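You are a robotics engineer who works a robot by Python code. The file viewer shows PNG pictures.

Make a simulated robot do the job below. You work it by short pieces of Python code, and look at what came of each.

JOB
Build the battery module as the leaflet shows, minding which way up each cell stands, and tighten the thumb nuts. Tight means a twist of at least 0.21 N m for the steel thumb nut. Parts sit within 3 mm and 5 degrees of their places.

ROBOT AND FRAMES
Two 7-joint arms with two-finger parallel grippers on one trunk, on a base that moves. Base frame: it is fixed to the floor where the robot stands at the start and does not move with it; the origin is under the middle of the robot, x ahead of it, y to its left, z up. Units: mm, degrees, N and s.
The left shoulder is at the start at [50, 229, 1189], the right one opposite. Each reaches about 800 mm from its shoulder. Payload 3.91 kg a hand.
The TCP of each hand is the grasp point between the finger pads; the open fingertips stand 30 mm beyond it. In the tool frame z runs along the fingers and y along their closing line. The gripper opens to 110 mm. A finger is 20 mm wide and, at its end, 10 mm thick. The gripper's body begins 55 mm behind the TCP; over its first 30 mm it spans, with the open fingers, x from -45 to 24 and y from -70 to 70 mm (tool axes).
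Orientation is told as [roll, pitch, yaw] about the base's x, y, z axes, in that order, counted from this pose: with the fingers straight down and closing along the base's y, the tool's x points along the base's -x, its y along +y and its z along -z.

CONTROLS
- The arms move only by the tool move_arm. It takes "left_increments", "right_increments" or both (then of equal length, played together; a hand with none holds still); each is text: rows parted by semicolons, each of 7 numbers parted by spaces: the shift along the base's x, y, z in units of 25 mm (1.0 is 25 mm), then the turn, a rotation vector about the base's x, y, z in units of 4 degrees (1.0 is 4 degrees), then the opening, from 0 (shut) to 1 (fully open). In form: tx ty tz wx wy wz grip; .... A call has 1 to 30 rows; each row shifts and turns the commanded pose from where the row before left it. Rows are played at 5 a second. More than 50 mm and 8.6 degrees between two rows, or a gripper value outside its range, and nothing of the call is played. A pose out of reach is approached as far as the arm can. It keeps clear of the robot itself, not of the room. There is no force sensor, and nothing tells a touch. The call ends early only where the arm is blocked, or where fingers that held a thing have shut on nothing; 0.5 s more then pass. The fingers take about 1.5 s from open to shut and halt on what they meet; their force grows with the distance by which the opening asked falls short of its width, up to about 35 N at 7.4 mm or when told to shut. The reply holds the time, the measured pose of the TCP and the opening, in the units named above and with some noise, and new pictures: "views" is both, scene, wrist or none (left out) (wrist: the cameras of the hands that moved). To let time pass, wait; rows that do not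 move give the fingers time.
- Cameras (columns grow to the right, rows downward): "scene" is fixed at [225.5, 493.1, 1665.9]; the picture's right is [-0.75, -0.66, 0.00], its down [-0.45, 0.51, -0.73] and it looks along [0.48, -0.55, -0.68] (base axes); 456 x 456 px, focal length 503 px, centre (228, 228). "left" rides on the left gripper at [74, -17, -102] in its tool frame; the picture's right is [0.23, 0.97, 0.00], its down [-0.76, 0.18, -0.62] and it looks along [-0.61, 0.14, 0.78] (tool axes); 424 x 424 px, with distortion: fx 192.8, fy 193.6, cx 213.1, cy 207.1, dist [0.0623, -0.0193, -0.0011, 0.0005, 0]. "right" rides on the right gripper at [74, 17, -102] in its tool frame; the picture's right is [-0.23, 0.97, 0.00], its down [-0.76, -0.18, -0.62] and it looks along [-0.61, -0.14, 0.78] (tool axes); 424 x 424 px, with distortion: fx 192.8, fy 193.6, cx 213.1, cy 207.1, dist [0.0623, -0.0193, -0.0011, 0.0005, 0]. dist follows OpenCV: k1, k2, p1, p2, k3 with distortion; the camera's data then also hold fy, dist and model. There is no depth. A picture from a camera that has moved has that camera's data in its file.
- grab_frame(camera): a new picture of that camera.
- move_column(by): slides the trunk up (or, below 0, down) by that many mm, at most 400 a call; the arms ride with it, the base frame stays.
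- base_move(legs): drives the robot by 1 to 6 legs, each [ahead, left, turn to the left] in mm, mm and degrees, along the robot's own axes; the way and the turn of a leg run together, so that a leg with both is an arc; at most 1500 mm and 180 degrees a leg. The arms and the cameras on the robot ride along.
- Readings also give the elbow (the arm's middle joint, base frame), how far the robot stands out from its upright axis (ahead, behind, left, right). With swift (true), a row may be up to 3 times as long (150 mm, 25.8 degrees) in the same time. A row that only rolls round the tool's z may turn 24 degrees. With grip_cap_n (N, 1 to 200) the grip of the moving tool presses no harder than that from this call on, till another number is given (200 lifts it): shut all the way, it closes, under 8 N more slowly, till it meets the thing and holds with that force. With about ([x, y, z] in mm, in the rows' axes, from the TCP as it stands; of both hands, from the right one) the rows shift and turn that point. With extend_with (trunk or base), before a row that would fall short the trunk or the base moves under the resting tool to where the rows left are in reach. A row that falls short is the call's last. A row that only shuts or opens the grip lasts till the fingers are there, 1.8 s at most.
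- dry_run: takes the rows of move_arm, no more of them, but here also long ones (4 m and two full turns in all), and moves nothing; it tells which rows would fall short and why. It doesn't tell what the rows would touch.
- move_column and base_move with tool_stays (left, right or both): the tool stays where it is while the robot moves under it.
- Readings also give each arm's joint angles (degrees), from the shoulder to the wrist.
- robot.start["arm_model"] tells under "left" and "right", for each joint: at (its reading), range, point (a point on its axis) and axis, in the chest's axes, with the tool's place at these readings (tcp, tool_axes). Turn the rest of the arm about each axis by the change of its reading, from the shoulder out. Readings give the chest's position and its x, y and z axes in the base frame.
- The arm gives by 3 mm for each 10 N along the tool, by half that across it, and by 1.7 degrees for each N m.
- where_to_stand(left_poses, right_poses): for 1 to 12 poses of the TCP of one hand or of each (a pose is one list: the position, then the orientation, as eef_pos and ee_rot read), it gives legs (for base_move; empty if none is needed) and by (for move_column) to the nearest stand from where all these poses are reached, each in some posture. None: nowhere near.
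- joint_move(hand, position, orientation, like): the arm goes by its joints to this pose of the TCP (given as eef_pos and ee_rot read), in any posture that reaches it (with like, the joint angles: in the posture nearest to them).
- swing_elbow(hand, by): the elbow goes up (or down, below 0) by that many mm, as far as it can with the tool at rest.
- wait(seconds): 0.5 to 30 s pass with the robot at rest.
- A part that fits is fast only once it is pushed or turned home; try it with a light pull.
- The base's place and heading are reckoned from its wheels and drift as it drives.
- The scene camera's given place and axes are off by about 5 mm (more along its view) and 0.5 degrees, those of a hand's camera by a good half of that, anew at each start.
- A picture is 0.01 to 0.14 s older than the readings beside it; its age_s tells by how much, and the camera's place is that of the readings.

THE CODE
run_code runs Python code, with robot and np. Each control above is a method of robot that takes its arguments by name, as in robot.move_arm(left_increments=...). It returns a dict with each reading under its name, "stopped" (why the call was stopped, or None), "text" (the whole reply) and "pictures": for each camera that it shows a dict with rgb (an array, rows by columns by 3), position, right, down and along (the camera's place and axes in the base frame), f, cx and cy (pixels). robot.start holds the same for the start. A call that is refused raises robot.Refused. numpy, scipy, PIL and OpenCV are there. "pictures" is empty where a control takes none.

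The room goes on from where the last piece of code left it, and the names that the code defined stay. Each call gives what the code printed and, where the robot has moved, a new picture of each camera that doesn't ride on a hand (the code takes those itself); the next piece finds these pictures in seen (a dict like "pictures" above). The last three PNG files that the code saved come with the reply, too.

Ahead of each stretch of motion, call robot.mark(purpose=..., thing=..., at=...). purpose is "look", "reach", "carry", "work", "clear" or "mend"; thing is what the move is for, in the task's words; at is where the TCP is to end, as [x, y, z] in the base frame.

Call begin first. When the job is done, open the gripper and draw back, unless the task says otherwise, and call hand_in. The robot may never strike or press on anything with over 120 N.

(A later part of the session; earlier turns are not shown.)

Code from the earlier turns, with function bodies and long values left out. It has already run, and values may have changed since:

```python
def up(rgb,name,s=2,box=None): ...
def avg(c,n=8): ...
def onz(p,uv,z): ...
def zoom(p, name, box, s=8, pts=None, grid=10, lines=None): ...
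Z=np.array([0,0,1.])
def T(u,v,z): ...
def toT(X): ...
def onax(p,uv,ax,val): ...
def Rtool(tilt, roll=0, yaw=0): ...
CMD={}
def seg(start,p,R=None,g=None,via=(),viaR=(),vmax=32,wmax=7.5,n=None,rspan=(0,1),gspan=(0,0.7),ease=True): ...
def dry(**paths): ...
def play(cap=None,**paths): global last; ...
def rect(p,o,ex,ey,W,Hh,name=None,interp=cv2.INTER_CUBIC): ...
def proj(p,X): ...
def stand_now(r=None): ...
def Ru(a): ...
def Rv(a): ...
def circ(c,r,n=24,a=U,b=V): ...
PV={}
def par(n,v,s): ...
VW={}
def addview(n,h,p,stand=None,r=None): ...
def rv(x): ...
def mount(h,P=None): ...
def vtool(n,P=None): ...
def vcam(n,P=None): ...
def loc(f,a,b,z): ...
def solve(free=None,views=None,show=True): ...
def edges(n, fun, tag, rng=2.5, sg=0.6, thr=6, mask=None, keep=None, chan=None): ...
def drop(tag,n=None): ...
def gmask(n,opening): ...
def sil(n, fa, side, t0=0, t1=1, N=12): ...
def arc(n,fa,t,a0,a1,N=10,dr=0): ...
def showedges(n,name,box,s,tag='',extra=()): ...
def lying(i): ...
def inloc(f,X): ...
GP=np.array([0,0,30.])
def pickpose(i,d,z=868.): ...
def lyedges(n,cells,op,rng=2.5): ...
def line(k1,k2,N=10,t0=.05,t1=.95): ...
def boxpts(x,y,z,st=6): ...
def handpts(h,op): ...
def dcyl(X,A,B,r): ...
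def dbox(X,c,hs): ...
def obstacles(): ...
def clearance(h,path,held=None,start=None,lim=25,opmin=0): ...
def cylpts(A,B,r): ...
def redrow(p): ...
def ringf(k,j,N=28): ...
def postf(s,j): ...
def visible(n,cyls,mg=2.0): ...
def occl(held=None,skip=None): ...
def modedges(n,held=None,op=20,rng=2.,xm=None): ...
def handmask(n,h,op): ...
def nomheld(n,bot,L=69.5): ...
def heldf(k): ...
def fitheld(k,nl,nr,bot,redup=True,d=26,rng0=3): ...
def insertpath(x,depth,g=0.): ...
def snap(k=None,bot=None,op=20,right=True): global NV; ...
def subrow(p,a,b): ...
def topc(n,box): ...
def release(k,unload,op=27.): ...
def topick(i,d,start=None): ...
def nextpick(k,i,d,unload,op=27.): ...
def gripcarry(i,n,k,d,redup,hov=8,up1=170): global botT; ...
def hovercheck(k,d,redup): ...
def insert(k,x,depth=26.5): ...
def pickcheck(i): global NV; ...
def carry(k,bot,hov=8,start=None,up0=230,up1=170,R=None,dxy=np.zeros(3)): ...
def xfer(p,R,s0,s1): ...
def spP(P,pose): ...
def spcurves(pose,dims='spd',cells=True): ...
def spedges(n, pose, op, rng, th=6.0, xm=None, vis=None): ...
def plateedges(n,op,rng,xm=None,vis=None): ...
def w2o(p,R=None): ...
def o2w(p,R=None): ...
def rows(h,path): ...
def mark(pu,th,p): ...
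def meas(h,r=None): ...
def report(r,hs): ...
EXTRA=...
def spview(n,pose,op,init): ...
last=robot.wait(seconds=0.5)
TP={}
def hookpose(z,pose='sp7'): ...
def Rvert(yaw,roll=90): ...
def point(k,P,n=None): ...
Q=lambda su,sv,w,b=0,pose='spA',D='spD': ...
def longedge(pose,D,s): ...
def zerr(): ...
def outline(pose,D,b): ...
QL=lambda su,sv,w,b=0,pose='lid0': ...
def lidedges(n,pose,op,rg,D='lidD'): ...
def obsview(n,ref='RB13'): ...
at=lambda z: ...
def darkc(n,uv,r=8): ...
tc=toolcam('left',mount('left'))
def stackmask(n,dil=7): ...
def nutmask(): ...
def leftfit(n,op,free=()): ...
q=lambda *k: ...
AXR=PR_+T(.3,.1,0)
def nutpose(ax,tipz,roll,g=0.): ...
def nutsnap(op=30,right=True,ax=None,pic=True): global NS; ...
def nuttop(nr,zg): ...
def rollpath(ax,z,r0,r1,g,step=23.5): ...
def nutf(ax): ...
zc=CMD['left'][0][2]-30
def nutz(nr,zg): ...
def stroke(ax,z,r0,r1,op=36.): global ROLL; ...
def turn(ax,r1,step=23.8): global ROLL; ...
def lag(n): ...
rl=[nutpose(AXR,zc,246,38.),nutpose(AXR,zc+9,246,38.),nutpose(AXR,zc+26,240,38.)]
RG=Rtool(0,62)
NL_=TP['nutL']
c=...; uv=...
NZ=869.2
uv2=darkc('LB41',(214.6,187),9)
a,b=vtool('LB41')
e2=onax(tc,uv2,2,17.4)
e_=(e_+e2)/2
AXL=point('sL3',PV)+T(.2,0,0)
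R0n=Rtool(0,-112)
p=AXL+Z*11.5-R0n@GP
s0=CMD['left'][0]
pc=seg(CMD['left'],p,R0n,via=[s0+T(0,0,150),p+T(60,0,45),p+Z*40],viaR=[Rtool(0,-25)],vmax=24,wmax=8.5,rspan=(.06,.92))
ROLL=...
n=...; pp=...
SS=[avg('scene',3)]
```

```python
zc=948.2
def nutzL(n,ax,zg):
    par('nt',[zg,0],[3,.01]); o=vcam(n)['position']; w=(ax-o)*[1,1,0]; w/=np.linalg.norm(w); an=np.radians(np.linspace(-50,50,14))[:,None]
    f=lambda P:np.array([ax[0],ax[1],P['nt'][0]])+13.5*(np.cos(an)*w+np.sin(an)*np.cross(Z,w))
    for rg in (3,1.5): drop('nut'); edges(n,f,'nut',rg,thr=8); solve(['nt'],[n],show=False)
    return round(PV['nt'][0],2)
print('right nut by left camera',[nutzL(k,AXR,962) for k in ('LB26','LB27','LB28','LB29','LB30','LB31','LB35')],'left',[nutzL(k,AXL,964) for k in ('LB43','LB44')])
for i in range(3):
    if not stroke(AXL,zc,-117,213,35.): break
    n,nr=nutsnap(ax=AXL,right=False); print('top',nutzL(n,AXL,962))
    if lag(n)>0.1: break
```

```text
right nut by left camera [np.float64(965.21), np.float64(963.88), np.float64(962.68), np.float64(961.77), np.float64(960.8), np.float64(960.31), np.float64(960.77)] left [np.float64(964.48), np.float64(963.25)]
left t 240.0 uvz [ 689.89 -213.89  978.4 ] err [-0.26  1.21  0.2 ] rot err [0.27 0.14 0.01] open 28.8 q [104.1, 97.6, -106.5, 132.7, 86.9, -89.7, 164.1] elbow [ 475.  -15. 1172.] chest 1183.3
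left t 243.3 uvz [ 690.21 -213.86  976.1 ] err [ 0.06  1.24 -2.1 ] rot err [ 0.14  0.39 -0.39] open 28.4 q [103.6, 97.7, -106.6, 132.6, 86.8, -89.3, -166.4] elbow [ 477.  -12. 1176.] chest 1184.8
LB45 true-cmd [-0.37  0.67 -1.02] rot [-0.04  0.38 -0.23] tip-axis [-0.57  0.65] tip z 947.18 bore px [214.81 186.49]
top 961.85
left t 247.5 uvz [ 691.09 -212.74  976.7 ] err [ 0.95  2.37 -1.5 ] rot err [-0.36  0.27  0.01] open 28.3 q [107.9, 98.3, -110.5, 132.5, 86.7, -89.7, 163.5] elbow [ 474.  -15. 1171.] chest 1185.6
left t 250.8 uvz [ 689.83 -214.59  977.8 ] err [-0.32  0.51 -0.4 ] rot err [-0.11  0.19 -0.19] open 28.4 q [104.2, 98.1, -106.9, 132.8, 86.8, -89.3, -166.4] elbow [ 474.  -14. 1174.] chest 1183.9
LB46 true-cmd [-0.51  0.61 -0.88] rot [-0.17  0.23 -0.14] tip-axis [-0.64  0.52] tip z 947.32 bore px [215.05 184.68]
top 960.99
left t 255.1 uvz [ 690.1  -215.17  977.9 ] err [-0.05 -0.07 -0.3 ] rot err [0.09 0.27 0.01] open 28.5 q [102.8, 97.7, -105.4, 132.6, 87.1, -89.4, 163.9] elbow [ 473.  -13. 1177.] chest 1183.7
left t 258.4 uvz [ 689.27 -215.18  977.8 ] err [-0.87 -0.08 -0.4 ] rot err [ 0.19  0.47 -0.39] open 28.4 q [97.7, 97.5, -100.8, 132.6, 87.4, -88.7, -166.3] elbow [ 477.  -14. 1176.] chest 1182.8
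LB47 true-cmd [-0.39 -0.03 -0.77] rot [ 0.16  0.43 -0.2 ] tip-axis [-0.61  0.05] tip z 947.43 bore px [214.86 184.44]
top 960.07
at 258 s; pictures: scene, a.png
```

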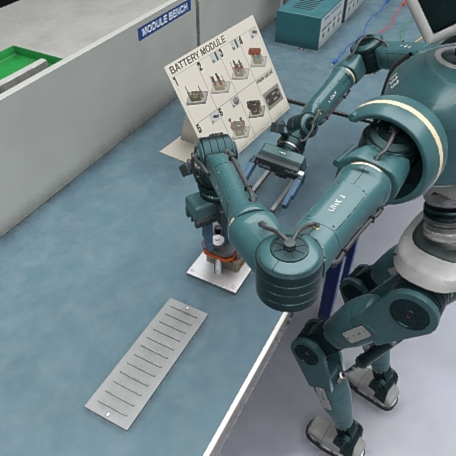

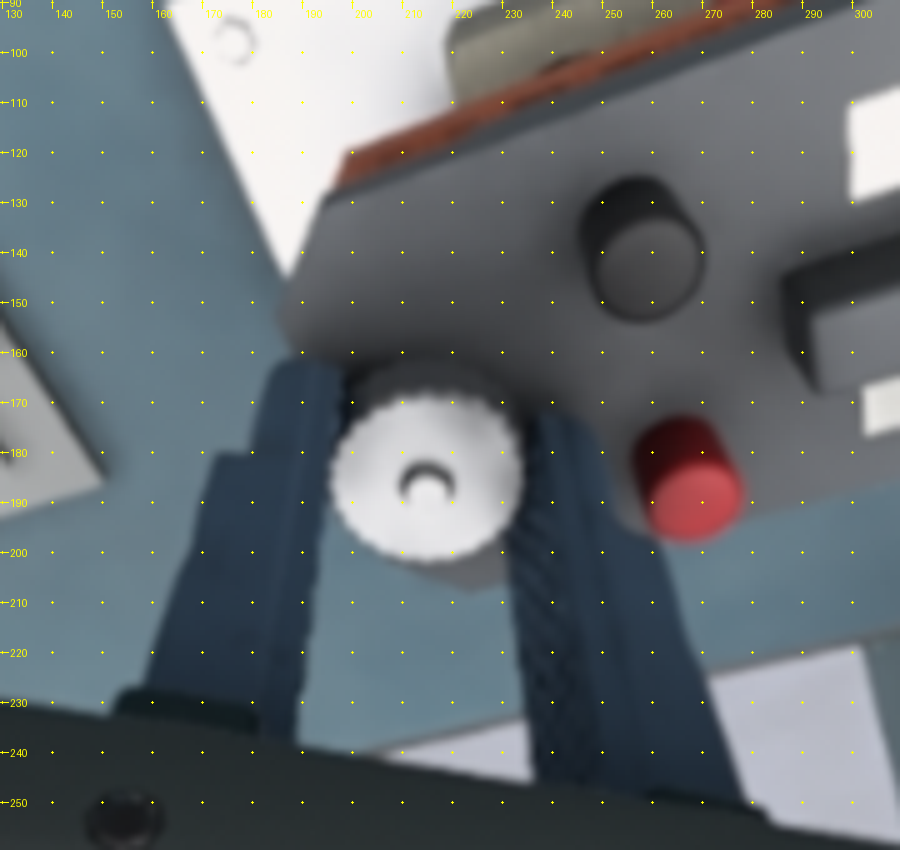

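```python
pp=[nutpose(AXL,zc,ROLL,35.)]+rollpath(AXL,zc,ROLL,-25,35.,23.9)+[nutpose(AXL,zc,-25,0.)]
mark('reach','thumb nut',pp[-1][0]); play(left=pp,cap=200); ROLL=-25.
turn(AXL,70); n,nr=nutsnap(ax=AXL,right=False); LG=[(70,round(lag(n),2),last['left_opening'])]
while ROLL<200 and LG[-1][1]<0.6:
    turn(AXL,min(213,ROLL+(20 if LG[-1][1]<.1 else 8)),10); n,nr=nutsnap(ax=AXL,right=False); LG.append((ROLL,round(lag(n),2),last['left_opening']))
    if sum(l[1]>.15 for l in LG)>=4: break
print(LG,nutzL(n,AXL,960))
```

```text
left t 261.7 uvz [ 690.68 -214.9   978.2 ] err [0.53 0.2  0.  ] rot err [ 0.22 -0.01 -0.09] open 28.4 q [95.7, 97.6, -98.3, 132.9, 87.5, -88.7, 72.1] elbow [ 475.  -18. 1173.] chest 1181.6
left t 263.0 uvz [ 690.66 -215.41  977.8 ] err [ 0.51 -0.31 -0.4 ] rot err [-0.19 -0.07  0.31] open 28.3 q [97.6, 97.8, -100.7, 132.9, 87.1, -88.2, -22.8] elbow [ 473.  -13. 1177.] chest 1183.8
LB48 true-cmd [ 0.29 -0.7   0.17] rot [-0.16 -0.15  0.27] tip-axis [ 0.36 -0.78] tip z 948.37 bore px [214.65 184.19]
left t 263.6 uvz [ 690.56 -215.38  977.8 ] err [ 0.41 -0.28 -0.4 ] rot err [-0.27 -0.16 -0.09] open 28.3 q [97.1, 97.9, -100.1, 133.0, 87.2, -88.1, -31.1] elbow [ 473.  -13. 1177.] chest 1183.7
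LB49 true-cmd [ 0.44 -0.81 -0.43] rot [-0.25 -0.15  0.09] tip-axis [ 0.52 -0.94] tip z 947.77 bore px [214.86 184.16]
left t 264.3 uvz [ 690.37 -215.34  977.7 ] err [ 0.22 -0.24 -0.5 ] rot err [-0.21 -0.07 -0.09] open 28.3 q [97.5, 97.9, -100.3, 132.9, 87.5, -88.3, -51.1] elbow [ 475.  -16. 1175.] chest 1182.3
LB50 true-cmd [-0.1  -0.65  0.3 ] rot [-0.37 -0.04  0.1 ] tip-axis [-0.07 -0.84] tip z 948.5 bore px [214.91 184.3 ]
left t 264.8 uvz [ 690.37 -215.34  977.7 ] err [ 0.22 -0.24 -0.5 ] rot err [-0.22 -0.04 -0.09] open 28.3 q [96.9, 97.9, -99.8, 132.8, 87.6, -88.2, -59.2] elbow [ 475.  -16. 1175.] chest 1182.3
LB51 true-cmd [-0.13 -0.93 -0.43] rot [-0.35  0.01  0.05] tip-axis [-0.14 -1.11] tip z 947.77 bore px [214.9  184.31]
left t 265.5 uvz [ 690.2  -215.19  977.6 ] err [ 0.05 -0.09 -0.6 ] rot err [-0.3   0.09  0.61] open 28.3 q [95.5, 97.9, -98.5, 132.8, 87.7, -88.1, -78.7] elbow [ 475.  -15. 1179.] chest 1182.3
LB52 true-cmd [-0.32 -0.56 -0.  ] rot [-0.39  0.05  0.73] tip-axis [-0.35 -0.76] tip z 948.2 bore px [215.31 184.2 ]
[(70, np.float64(0.27), 28.3), (78, np.float64(0.09), 28.3), (98, np.float64(0.1), 28.3), (106, np.float64(0.05), 28.3), (126, np.float64(0.73), 28.3)] 960.27
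at 265 s; pictures: scene, a.png
```

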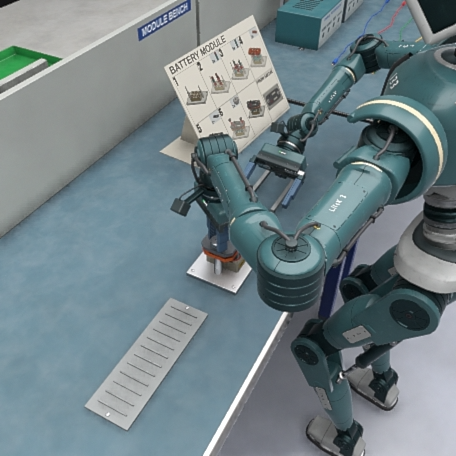

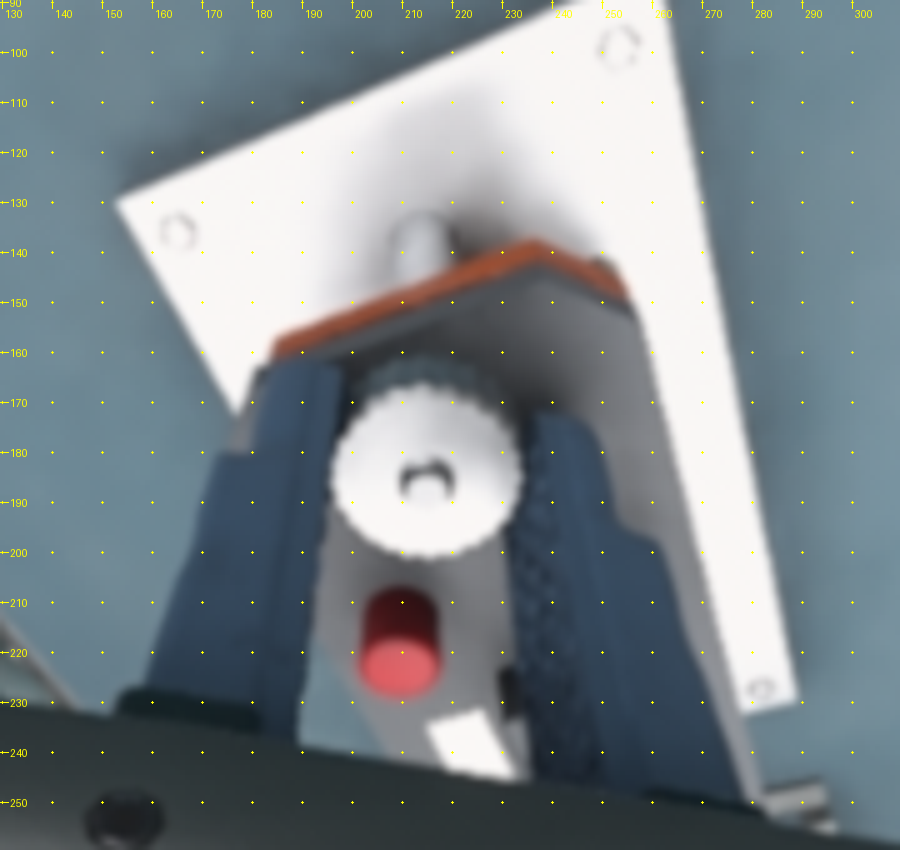

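```python
turn(AXL,ROLL+7,3.5); n,nr=nutsnap(ax=AXL,right=False); print(lag(n),last['left_opening'])
```

```text
left t 266.1 uvz [ 690.36 -214.93  977.6 ] err [ 0.22  0.18 -0.6 ] rot err [-0.36  0.06  0.81] open 28.4 q [95.0, 97.9, -98.0, 132.8, 87.7, -88.0, -85.3] elbow [ 474.  -15. 1177.] chest 1182.3
LB53 true-cmd [ 0.22 -0.12  0.2 ] rot [-0.44  0.07  1.19] tip-axis [ 0.18 -0.36] tip z 948.4 bore px [215.09 184.23]
1.1884488927090504 28.4
at 266 s; pictures: scene, a.png
```

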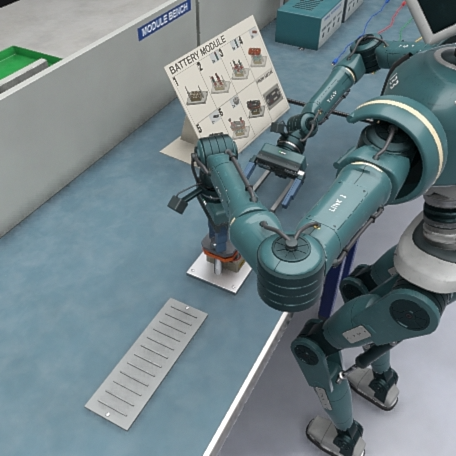

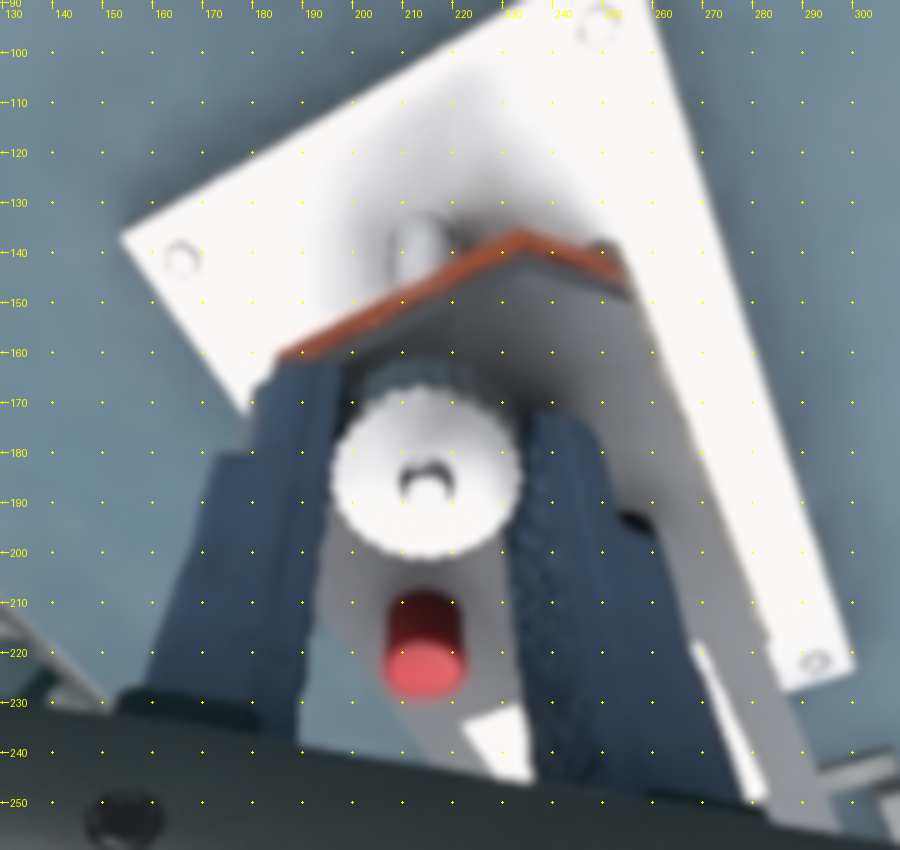

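```python
EXTRA['nutL']=lambda X:dcyl(X,AXL-Z*21,AXL-Z*3,15)
rl=[nutpose(AXL,zc,ROLL,35.),nutpose(AXL,zc+9,ROLL,35.),nutpose(AXL,zc+26,ROLL,35.)]
p=T(715,-120,1075)-rl[-1][1]@GP
pl_=rl+seg(rl[-1],p,None,g=110.,via=[rl[-1][0]+Z*70],vmax=24,gspan=(0.05,.95))
clearance('left',pl_[1:],start=rl[0],lim=15)
pr_=seg(CMD['right'],CMD['right'][0]+T(-25,-50,110),None,via=[CMD['right'][0]+Z*60],n=len(pl_)-1); pr_=[list(CMD['right'])]+pr_
clearance('right',pr_,lim=60)
if 'every row' in dry(left=pl_,right=pr_)['text']:
    mark('clear','thumb nut',p); play(left=pl_,right=pr_)
    addview('LF','left',avg('left',16),'stB',last); addview('RF','right',avg('right',10),'stB',last); addview('SF','scene',avg('scene',4))
    tops=[circ(np.array([ax[0],ax[1],959.4]),13.5) for ax in (AXL,AXR)]
    up(VW['RF']['p']['rgb'],'a.png',2.4); up(VW['LF']['p']['rgb'],'b.png',2.4); showedges('SF','c.png',(180,185,290,295),8,'zz',extra=tops+[outline('lid3','lidD',0)])
```

```text
rows 10 {('fing', 'postL'): (13.5, 0), ('fing', 'lid'): (3.7, 0), ('fing', 'nutL'): (2.6, 0)}
rows 11 {('fing', 'table'): (53.5, 0), ('fing', 'spacer'): (48.6, 0), ('fing', 'lid'): (46.8, 0), ('body', 'table'): (55.8, 0)}
{'left': 11, 'right': 11} every row is in reach
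left t 269.0 uvz [ 714.83 -117.65 1104.4 ] err [-0.17  2.35 -0.6 ] rot err [-0.36  0.06 -0.19] open 109.6 q [113.0, 99.6, -88.4, 114.0, 97.1, -113.5, -105.4] elbow [ 469.  -11. 1173.] chest 1185.2
right t 269.0 uvz [ 661.72 -504.95 1038.9 ] err [ 0.45 -0.78  1.83] rot err [-0.12  0.08 -0.14] open 109.9 q [92.5, 30.4, -106.6, 121.8, -70.8, 11.0, -27.4] elbow [ 579. -966. 1190.] chest 1185.2
at 269 s; pictures: scene, a.png, b.png, c.png
```

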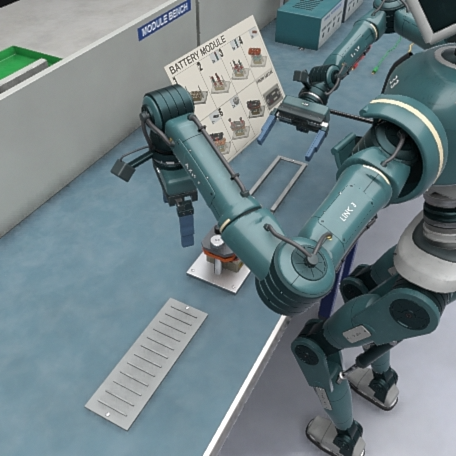

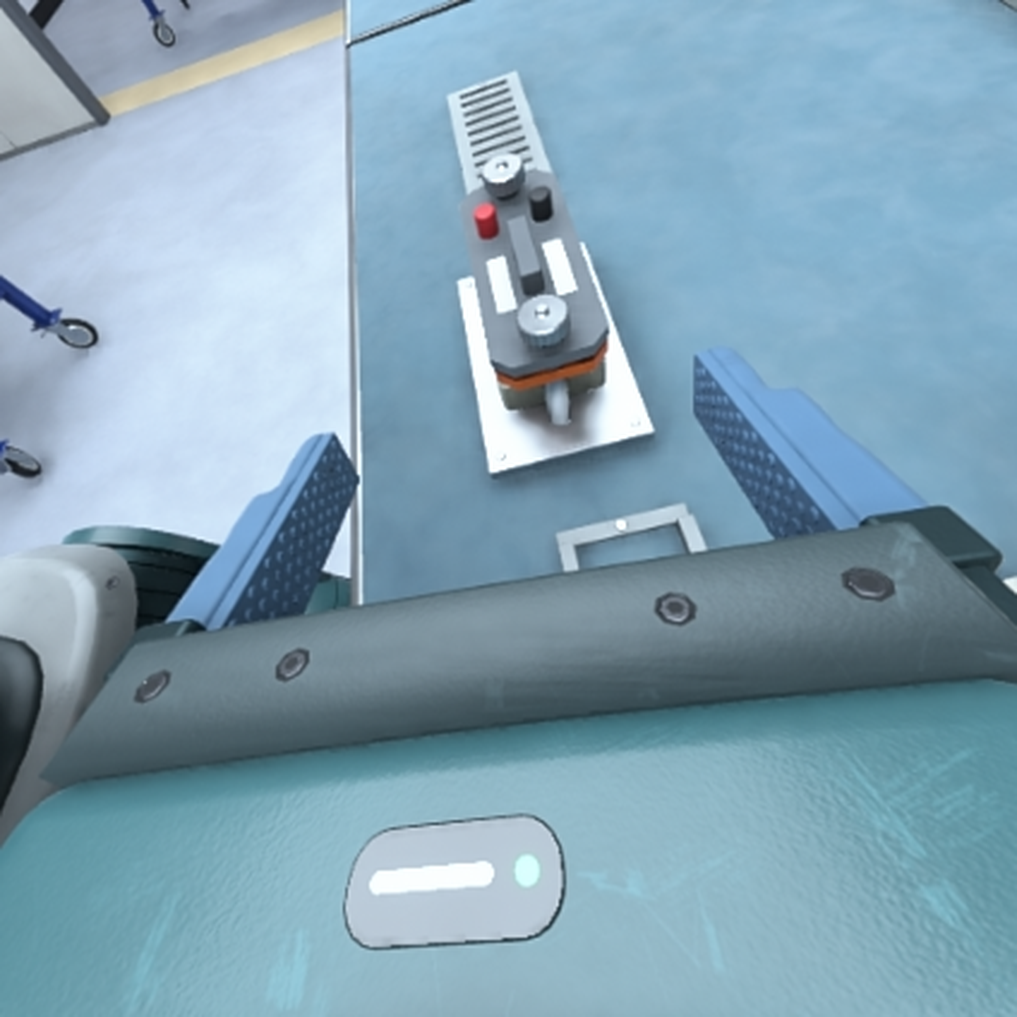

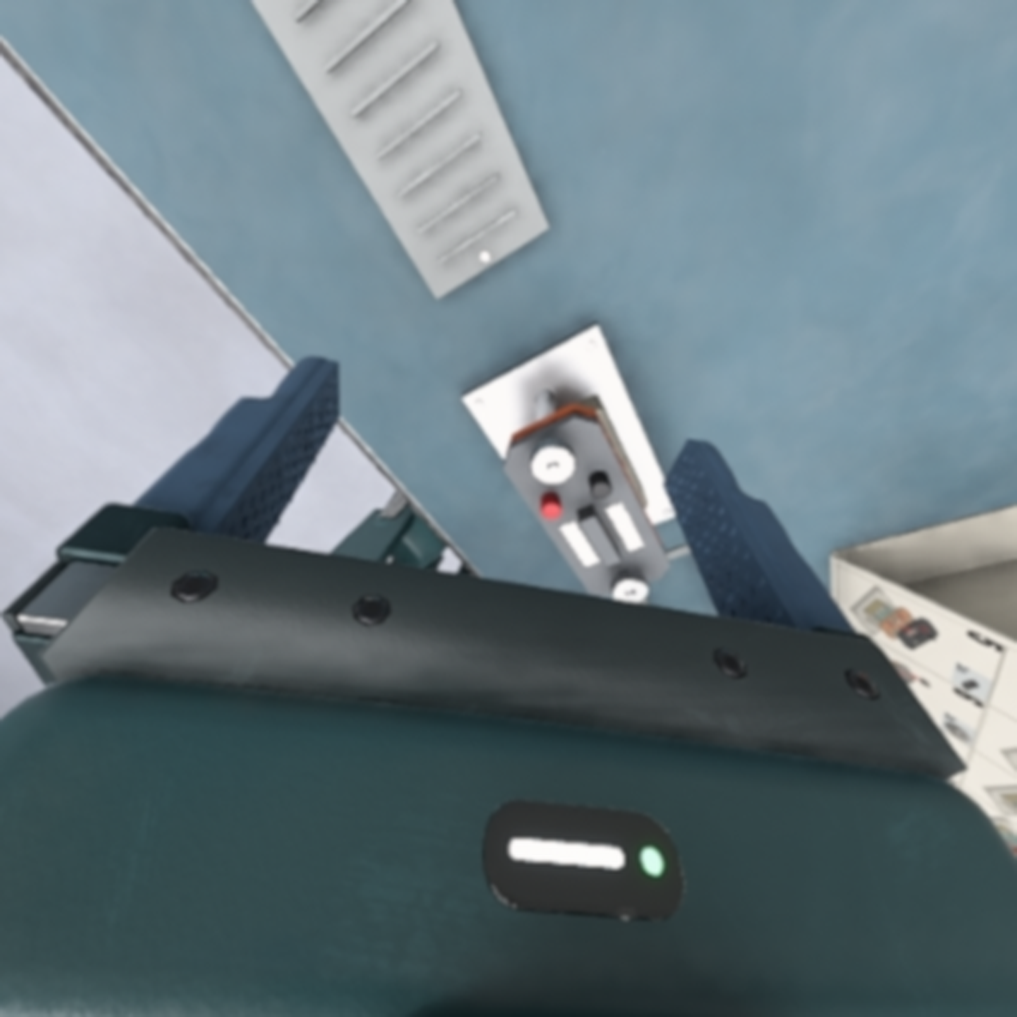

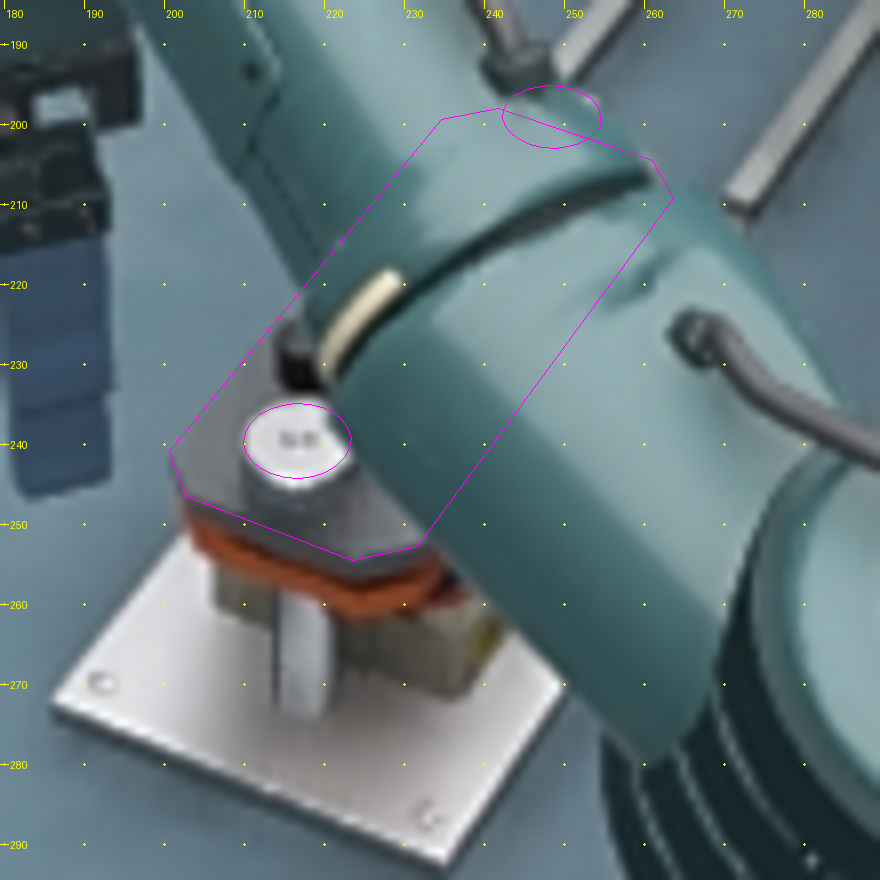

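Request:
hand_in()

```text
Handed in.
```

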